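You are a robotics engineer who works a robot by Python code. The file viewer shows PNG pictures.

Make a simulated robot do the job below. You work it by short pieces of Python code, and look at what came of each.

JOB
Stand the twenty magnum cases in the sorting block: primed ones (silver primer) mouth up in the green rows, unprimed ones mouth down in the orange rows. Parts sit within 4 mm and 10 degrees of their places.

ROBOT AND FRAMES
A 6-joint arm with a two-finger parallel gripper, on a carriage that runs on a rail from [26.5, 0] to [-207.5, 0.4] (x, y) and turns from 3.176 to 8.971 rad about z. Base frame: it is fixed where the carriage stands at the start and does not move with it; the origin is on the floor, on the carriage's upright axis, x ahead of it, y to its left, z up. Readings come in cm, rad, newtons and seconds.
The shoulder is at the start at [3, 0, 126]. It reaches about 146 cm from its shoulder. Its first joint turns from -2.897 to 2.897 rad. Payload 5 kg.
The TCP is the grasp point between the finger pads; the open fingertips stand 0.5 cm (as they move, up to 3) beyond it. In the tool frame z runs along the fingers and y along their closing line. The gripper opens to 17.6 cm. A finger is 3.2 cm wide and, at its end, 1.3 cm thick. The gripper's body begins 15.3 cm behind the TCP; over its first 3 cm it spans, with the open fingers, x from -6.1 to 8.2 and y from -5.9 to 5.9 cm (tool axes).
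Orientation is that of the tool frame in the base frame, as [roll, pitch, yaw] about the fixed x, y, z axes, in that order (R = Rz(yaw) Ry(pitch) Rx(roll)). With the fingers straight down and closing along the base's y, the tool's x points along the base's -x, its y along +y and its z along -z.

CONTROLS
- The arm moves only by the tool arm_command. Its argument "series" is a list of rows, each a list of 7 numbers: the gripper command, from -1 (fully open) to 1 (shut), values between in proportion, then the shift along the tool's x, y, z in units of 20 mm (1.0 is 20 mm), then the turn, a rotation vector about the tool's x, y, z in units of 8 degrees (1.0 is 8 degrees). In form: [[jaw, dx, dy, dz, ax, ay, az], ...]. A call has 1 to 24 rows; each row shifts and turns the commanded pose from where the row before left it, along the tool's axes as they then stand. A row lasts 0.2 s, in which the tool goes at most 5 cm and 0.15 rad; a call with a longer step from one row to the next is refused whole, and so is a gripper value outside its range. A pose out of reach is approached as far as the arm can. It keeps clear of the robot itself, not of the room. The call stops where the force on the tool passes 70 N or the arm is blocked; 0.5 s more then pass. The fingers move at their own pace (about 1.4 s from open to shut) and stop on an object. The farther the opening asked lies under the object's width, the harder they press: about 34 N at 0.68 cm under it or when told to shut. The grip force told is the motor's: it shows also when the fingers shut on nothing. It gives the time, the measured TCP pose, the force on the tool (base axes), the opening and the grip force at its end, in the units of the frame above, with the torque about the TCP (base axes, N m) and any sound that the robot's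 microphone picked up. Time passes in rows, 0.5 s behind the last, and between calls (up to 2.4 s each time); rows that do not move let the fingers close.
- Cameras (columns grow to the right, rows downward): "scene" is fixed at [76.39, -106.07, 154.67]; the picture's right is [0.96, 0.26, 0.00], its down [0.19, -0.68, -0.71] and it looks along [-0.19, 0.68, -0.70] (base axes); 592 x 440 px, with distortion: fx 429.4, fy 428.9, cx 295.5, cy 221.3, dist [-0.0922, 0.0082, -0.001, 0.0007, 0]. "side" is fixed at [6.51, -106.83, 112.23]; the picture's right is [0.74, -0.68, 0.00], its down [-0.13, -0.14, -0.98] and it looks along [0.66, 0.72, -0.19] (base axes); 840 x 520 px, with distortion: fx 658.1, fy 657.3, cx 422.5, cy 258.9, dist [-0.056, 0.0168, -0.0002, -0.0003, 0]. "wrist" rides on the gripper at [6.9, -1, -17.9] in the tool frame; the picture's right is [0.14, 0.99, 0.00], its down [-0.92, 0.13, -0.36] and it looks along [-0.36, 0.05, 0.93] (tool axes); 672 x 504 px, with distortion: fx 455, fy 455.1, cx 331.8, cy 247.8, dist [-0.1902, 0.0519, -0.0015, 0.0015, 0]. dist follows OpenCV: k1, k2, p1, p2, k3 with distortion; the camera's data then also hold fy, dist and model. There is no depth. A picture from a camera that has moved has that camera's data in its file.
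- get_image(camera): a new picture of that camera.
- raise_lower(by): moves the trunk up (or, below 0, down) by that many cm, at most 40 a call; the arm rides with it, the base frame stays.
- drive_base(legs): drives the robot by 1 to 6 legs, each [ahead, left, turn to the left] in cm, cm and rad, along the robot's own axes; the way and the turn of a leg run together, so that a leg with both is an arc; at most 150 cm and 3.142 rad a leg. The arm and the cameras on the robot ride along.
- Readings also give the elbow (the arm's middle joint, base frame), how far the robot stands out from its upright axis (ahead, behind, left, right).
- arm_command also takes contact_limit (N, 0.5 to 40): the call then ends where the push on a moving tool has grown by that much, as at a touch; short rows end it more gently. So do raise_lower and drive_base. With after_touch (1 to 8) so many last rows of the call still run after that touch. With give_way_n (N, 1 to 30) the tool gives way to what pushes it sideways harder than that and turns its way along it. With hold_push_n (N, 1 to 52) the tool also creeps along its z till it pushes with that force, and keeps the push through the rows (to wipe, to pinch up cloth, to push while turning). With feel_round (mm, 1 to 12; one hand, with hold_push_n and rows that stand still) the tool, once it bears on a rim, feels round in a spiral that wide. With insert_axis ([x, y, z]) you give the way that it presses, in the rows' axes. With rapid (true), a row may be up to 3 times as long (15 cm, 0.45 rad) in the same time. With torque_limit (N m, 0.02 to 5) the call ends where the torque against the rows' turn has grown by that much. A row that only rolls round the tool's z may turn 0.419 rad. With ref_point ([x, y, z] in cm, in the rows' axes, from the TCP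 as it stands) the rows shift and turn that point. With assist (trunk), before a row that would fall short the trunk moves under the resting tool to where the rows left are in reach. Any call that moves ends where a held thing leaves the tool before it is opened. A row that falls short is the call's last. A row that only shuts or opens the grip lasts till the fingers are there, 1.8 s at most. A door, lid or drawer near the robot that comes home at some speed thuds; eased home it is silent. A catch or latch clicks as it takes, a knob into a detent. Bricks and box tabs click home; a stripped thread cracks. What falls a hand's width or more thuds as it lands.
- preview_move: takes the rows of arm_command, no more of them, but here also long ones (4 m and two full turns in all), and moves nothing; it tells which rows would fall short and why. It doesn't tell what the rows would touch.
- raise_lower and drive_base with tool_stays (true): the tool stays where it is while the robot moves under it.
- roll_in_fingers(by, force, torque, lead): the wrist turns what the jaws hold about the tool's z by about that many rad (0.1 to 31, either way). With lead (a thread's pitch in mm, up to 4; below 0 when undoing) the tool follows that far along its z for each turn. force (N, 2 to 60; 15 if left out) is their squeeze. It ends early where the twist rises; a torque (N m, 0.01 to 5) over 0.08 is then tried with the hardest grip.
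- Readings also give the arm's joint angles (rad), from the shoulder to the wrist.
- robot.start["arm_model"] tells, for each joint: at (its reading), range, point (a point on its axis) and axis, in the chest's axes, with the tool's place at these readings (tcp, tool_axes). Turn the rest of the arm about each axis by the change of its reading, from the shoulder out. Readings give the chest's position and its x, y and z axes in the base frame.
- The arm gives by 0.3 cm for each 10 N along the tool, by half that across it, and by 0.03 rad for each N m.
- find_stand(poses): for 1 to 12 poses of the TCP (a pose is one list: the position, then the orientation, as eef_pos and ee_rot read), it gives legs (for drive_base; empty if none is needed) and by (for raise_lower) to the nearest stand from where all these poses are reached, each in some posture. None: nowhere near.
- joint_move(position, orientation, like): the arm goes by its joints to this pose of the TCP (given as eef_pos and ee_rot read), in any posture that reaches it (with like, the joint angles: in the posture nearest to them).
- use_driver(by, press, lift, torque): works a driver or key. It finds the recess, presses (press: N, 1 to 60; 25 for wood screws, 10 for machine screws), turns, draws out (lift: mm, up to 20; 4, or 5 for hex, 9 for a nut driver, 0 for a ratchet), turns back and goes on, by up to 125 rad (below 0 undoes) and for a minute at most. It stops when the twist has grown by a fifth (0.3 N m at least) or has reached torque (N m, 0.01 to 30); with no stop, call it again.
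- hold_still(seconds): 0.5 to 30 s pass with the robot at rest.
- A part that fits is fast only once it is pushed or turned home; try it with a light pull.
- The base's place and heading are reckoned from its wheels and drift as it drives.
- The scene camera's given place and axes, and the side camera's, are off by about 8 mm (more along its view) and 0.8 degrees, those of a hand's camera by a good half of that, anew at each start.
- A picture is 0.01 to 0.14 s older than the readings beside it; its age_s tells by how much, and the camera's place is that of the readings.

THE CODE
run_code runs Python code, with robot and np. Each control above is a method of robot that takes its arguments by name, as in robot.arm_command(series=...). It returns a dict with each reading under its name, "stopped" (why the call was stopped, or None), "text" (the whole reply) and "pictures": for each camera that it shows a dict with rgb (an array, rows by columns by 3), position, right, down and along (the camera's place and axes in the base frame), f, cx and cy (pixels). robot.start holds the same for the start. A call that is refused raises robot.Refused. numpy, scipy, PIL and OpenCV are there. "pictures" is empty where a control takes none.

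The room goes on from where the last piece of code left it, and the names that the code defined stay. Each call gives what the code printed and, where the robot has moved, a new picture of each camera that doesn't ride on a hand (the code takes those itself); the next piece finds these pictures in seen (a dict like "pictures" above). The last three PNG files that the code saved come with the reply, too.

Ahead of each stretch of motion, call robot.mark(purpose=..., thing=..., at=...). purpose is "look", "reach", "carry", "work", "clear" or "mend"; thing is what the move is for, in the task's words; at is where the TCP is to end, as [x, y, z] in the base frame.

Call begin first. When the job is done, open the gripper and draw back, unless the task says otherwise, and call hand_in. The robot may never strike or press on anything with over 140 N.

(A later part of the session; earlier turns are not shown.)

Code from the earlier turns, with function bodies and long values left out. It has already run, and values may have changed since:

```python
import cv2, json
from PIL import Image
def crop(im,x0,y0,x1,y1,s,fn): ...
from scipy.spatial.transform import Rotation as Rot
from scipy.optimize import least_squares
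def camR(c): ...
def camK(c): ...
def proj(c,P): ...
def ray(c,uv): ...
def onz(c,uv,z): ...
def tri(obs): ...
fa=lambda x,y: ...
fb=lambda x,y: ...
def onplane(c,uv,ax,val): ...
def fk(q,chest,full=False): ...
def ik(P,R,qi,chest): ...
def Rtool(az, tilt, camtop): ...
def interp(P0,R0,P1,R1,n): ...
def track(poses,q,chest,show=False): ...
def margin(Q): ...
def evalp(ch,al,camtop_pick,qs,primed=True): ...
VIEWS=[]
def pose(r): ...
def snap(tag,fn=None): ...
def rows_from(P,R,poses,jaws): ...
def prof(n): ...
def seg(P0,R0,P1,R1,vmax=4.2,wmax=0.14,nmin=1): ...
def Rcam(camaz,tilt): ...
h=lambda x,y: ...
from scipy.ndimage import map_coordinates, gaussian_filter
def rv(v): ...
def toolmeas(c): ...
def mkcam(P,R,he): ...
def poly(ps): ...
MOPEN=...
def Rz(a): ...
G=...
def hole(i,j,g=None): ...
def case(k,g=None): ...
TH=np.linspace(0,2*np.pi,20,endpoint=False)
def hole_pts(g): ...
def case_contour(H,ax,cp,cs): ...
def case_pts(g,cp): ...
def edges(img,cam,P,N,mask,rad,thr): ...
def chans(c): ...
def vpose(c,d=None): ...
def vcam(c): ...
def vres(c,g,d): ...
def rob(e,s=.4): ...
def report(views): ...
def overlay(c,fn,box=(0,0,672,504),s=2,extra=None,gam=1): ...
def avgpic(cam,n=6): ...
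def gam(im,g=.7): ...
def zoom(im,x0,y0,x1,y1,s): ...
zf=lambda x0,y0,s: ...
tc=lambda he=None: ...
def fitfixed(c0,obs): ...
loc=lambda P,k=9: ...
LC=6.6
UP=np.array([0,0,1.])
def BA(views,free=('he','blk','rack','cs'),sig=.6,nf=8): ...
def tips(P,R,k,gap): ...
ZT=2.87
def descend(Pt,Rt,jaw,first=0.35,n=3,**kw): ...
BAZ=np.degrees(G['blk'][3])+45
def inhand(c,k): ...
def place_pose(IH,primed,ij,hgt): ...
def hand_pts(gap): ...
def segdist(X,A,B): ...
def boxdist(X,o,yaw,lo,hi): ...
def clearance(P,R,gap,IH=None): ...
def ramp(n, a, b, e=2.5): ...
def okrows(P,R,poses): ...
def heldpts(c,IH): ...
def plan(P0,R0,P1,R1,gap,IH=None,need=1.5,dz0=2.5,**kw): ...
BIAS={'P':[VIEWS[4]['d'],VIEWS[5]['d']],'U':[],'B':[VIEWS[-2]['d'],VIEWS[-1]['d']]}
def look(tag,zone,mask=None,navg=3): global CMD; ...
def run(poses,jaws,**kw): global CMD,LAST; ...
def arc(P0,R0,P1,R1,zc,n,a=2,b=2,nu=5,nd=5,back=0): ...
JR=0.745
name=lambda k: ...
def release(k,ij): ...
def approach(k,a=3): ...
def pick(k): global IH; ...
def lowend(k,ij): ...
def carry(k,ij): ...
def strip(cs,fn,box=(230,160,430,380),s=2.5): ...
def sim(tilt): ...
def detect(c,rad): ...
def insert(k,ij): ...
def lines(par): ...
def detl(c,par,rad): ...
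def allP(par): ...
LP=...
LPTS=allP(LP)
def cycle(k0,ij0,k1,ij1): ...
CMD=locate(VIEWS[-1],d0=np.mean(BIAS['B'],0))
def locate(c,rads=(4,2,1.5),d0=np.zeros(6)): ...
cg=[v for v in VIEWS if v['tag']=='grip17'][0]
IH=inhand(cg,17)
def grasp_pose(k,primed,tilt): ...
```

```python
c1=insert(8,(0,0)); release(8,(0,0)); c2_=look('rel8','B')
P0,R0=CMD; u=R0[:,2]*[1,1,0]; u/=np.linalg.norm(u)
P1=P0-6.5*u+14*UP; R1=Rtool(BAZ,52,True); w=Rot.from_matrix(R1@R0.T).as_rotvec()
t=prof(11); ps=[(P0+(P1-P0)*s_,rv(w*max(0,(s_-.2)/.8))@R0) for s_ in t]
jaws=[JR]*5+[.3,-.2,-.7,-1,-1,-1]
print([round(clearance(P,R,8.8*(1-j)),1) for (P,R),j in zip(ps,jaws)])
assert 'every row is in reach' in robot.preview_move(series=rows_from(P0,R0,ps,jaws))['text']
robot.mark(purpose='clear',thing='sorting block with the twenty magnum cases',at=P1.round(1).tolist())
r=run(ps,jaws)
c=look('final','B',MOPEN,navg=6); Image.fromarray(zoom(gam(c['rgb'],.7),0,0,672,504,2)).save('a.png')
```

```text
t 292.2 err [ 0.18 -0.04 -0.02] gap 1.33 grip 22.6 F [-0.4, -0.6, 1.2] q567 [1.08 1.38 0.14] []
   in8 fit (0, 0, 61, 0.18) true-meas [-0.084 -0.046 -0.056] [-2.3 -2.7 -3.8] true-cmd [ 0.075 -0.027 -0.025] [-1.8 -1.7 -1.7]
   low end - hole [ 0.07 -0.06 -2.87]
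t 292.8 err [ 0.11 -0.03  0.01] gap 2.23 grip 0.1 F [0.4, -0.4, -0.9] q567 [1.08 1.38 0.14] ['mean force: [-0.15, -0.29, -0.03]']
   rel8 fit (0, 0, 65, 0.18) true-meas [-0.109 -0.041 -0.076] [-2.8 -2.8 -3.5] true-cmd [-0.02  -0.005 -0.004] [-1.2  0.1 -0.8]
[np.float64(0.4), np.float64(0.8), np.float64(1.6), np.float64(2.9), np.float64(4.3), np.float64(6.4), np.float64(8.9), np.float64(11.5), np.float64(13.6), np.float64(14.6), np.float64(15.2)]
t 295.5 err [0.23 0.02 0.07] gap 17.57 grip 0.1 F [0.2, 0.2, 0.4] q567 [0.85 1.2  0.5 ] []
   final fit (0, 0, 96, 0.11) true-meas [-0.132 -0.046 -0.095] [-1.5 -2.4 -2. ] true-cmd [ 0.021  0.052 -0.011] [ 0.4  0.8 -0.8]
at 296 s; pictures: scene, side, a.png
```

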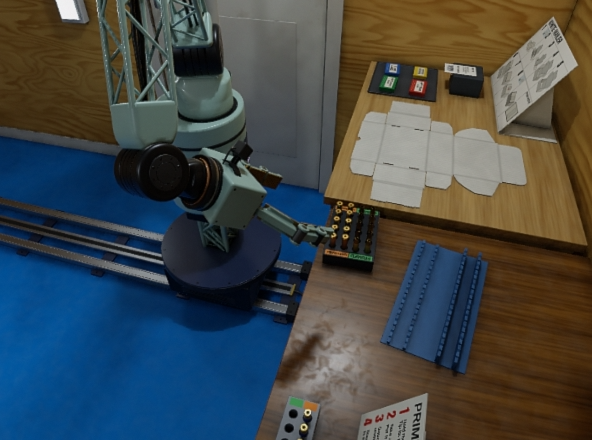

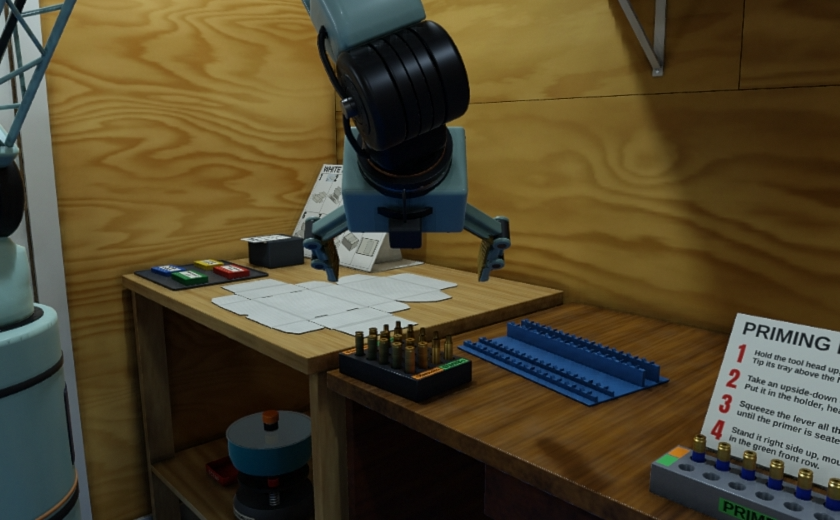

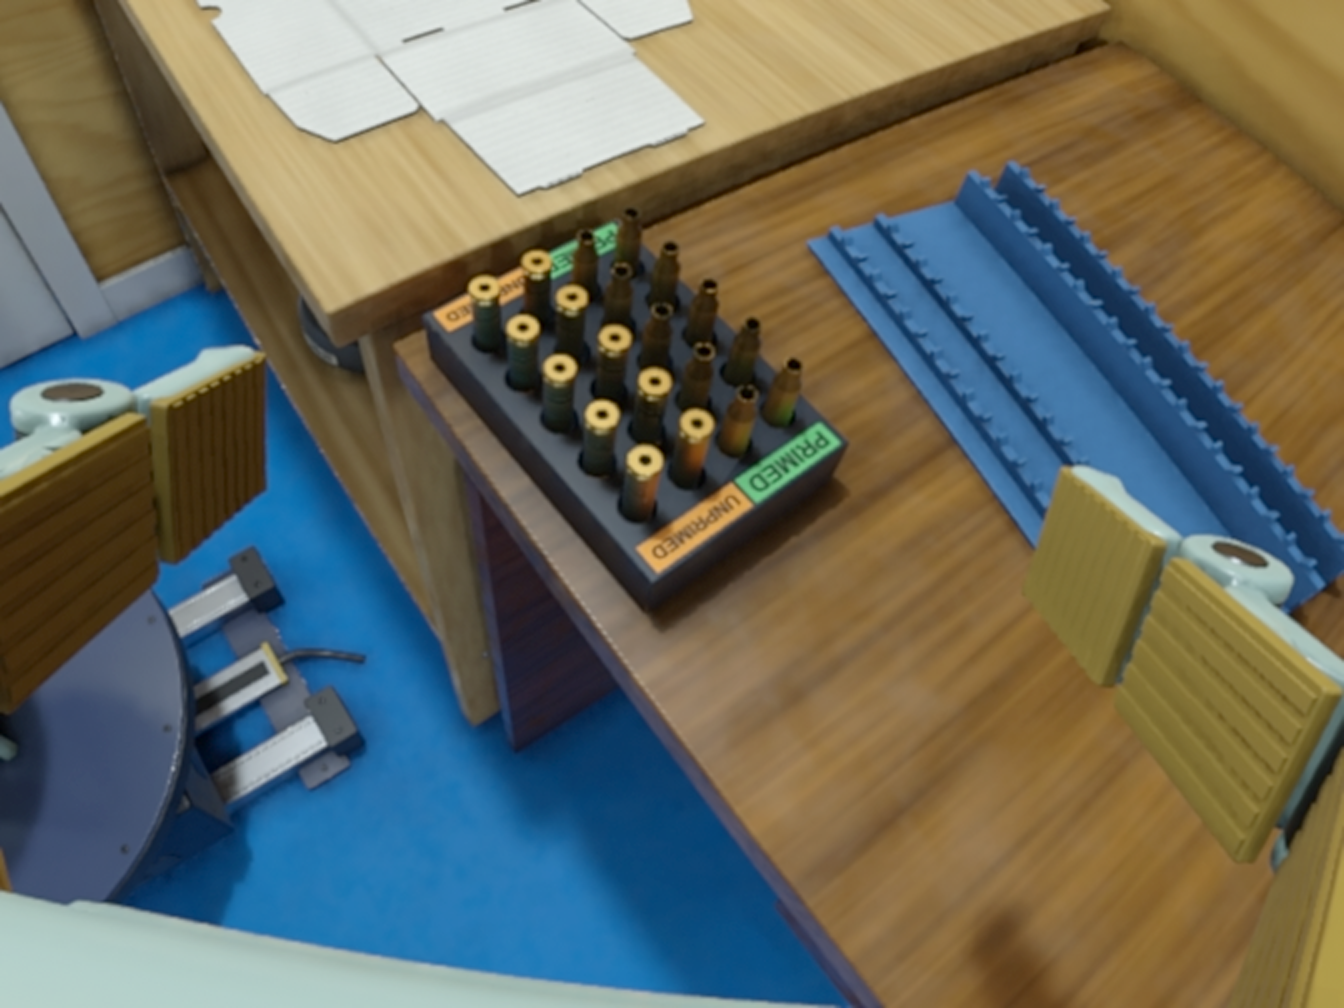

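```python
cam=vcam(c); g=gaussian_filter(c['rgb'].astype(float).mean(2),.7); pts=[]; res=np.zeros((4,5))
for i in range(4):
    for j in range(5):
        T=hole(i,j)+(LC-2.92)*UP; uv=proj(cam,T)[0]; pts.append(T)
        rr=.45 if i<2 else .38
        ring=np.array([proj(cam,T+rr*np.array([np.cos(a),np.sin(a),0]))[0]-uv for a in TH]); core=np.vstack([ring*.3,[[0,0]]])
        best=max(((map_coordinates(g,(uv+[dx,dy]+ring).T[::-1],order=1).clip(0,None).__pow__(.3).mean()-map_coordinates(g,(uv+[dx,dy]+core).T[::-1],order=1).clip(0,None).__pow__(.3).mean()),dx,dy) for dx in np.arange(-4,4.1,.25) for dy in np.arange(-4,4.1,.25))
        res[i,j]=10*np.linalg.norm(onz(cam,uv+best[1:],T[2])[0]-T)
print('top offset from hole axis, mm'); print(res.round(1))
im=zoom(gam(c['rgb'],.6),200,90,440,310,5)
for u_ in proj(cam,pts): cv2.circle(im,tuple(np.round((u_-[200,90]+.5)*5-.5).astype(int).tolist()),2,(255,0,0),-1)
Image.fromarray(im).save('a.png'); Image.fromarray(zoom(gam(avgpic('side'),.6),330,310,485,410,8)).save('b.png')
```

```text
top offset from hole axis, mm
[[0.2 0.8 0.2 1.1 1. ]
 [1.5 0.3 0.7 1.  0.9]
 [0.9 0.5 0.8 1.4 0.3]
 [0.8 0.3 0.7 0.4 1.2]]
at 296 s; pictures: a.png, b.png
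```

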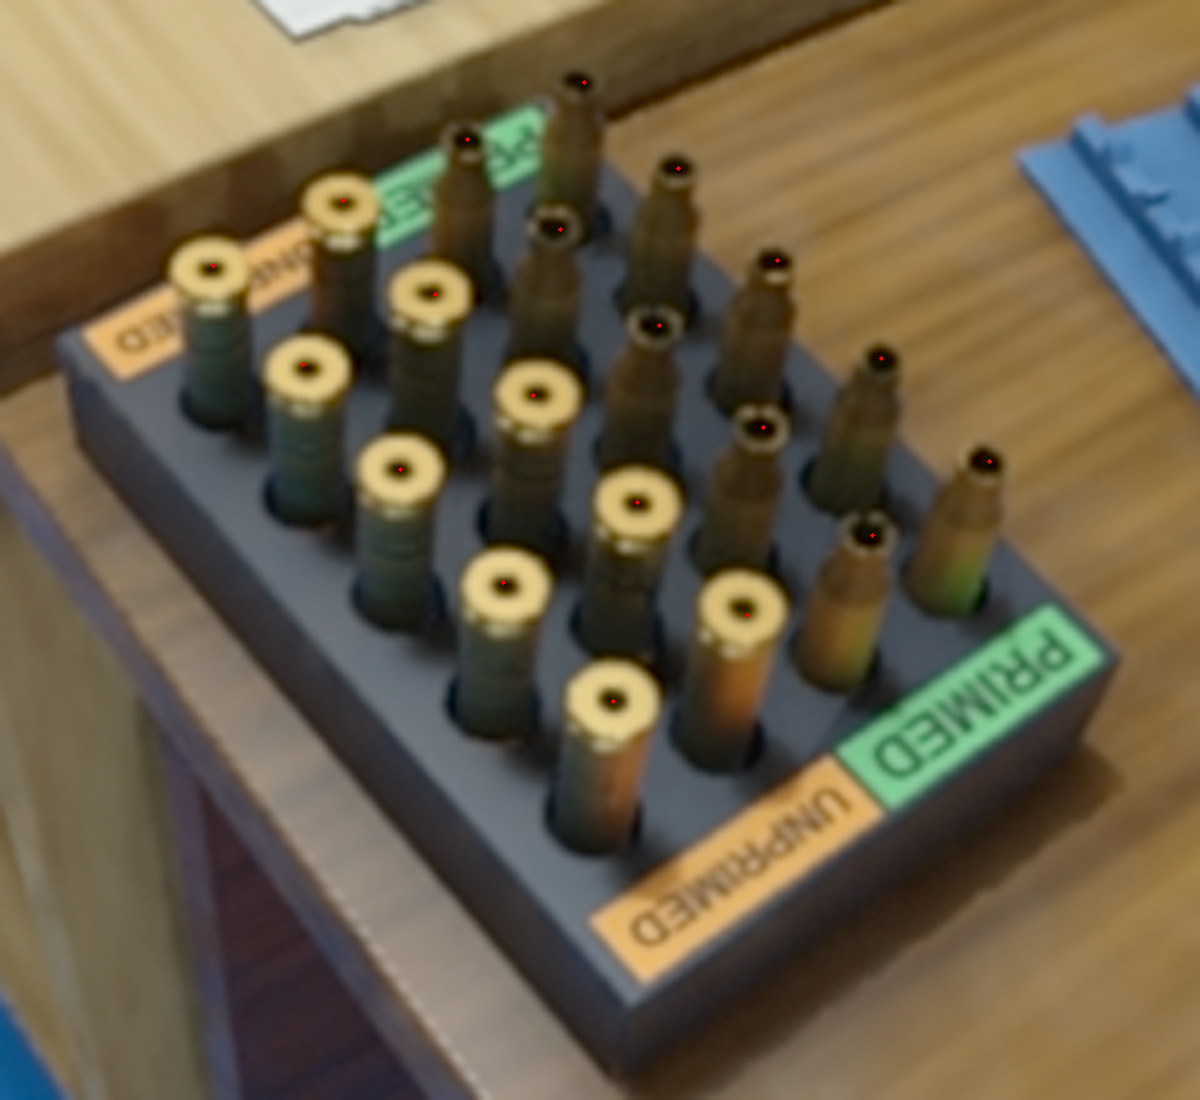

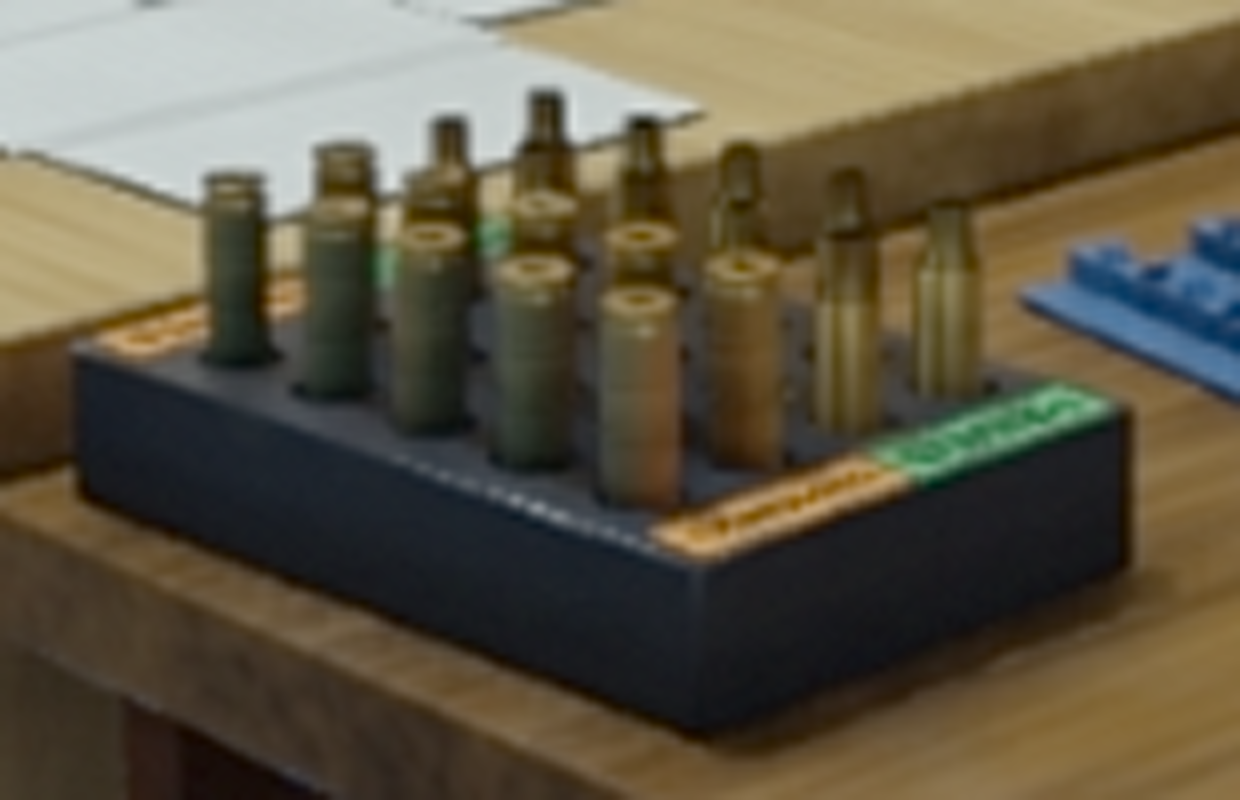

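Request:
hand_in()

```text
Handed in.
```

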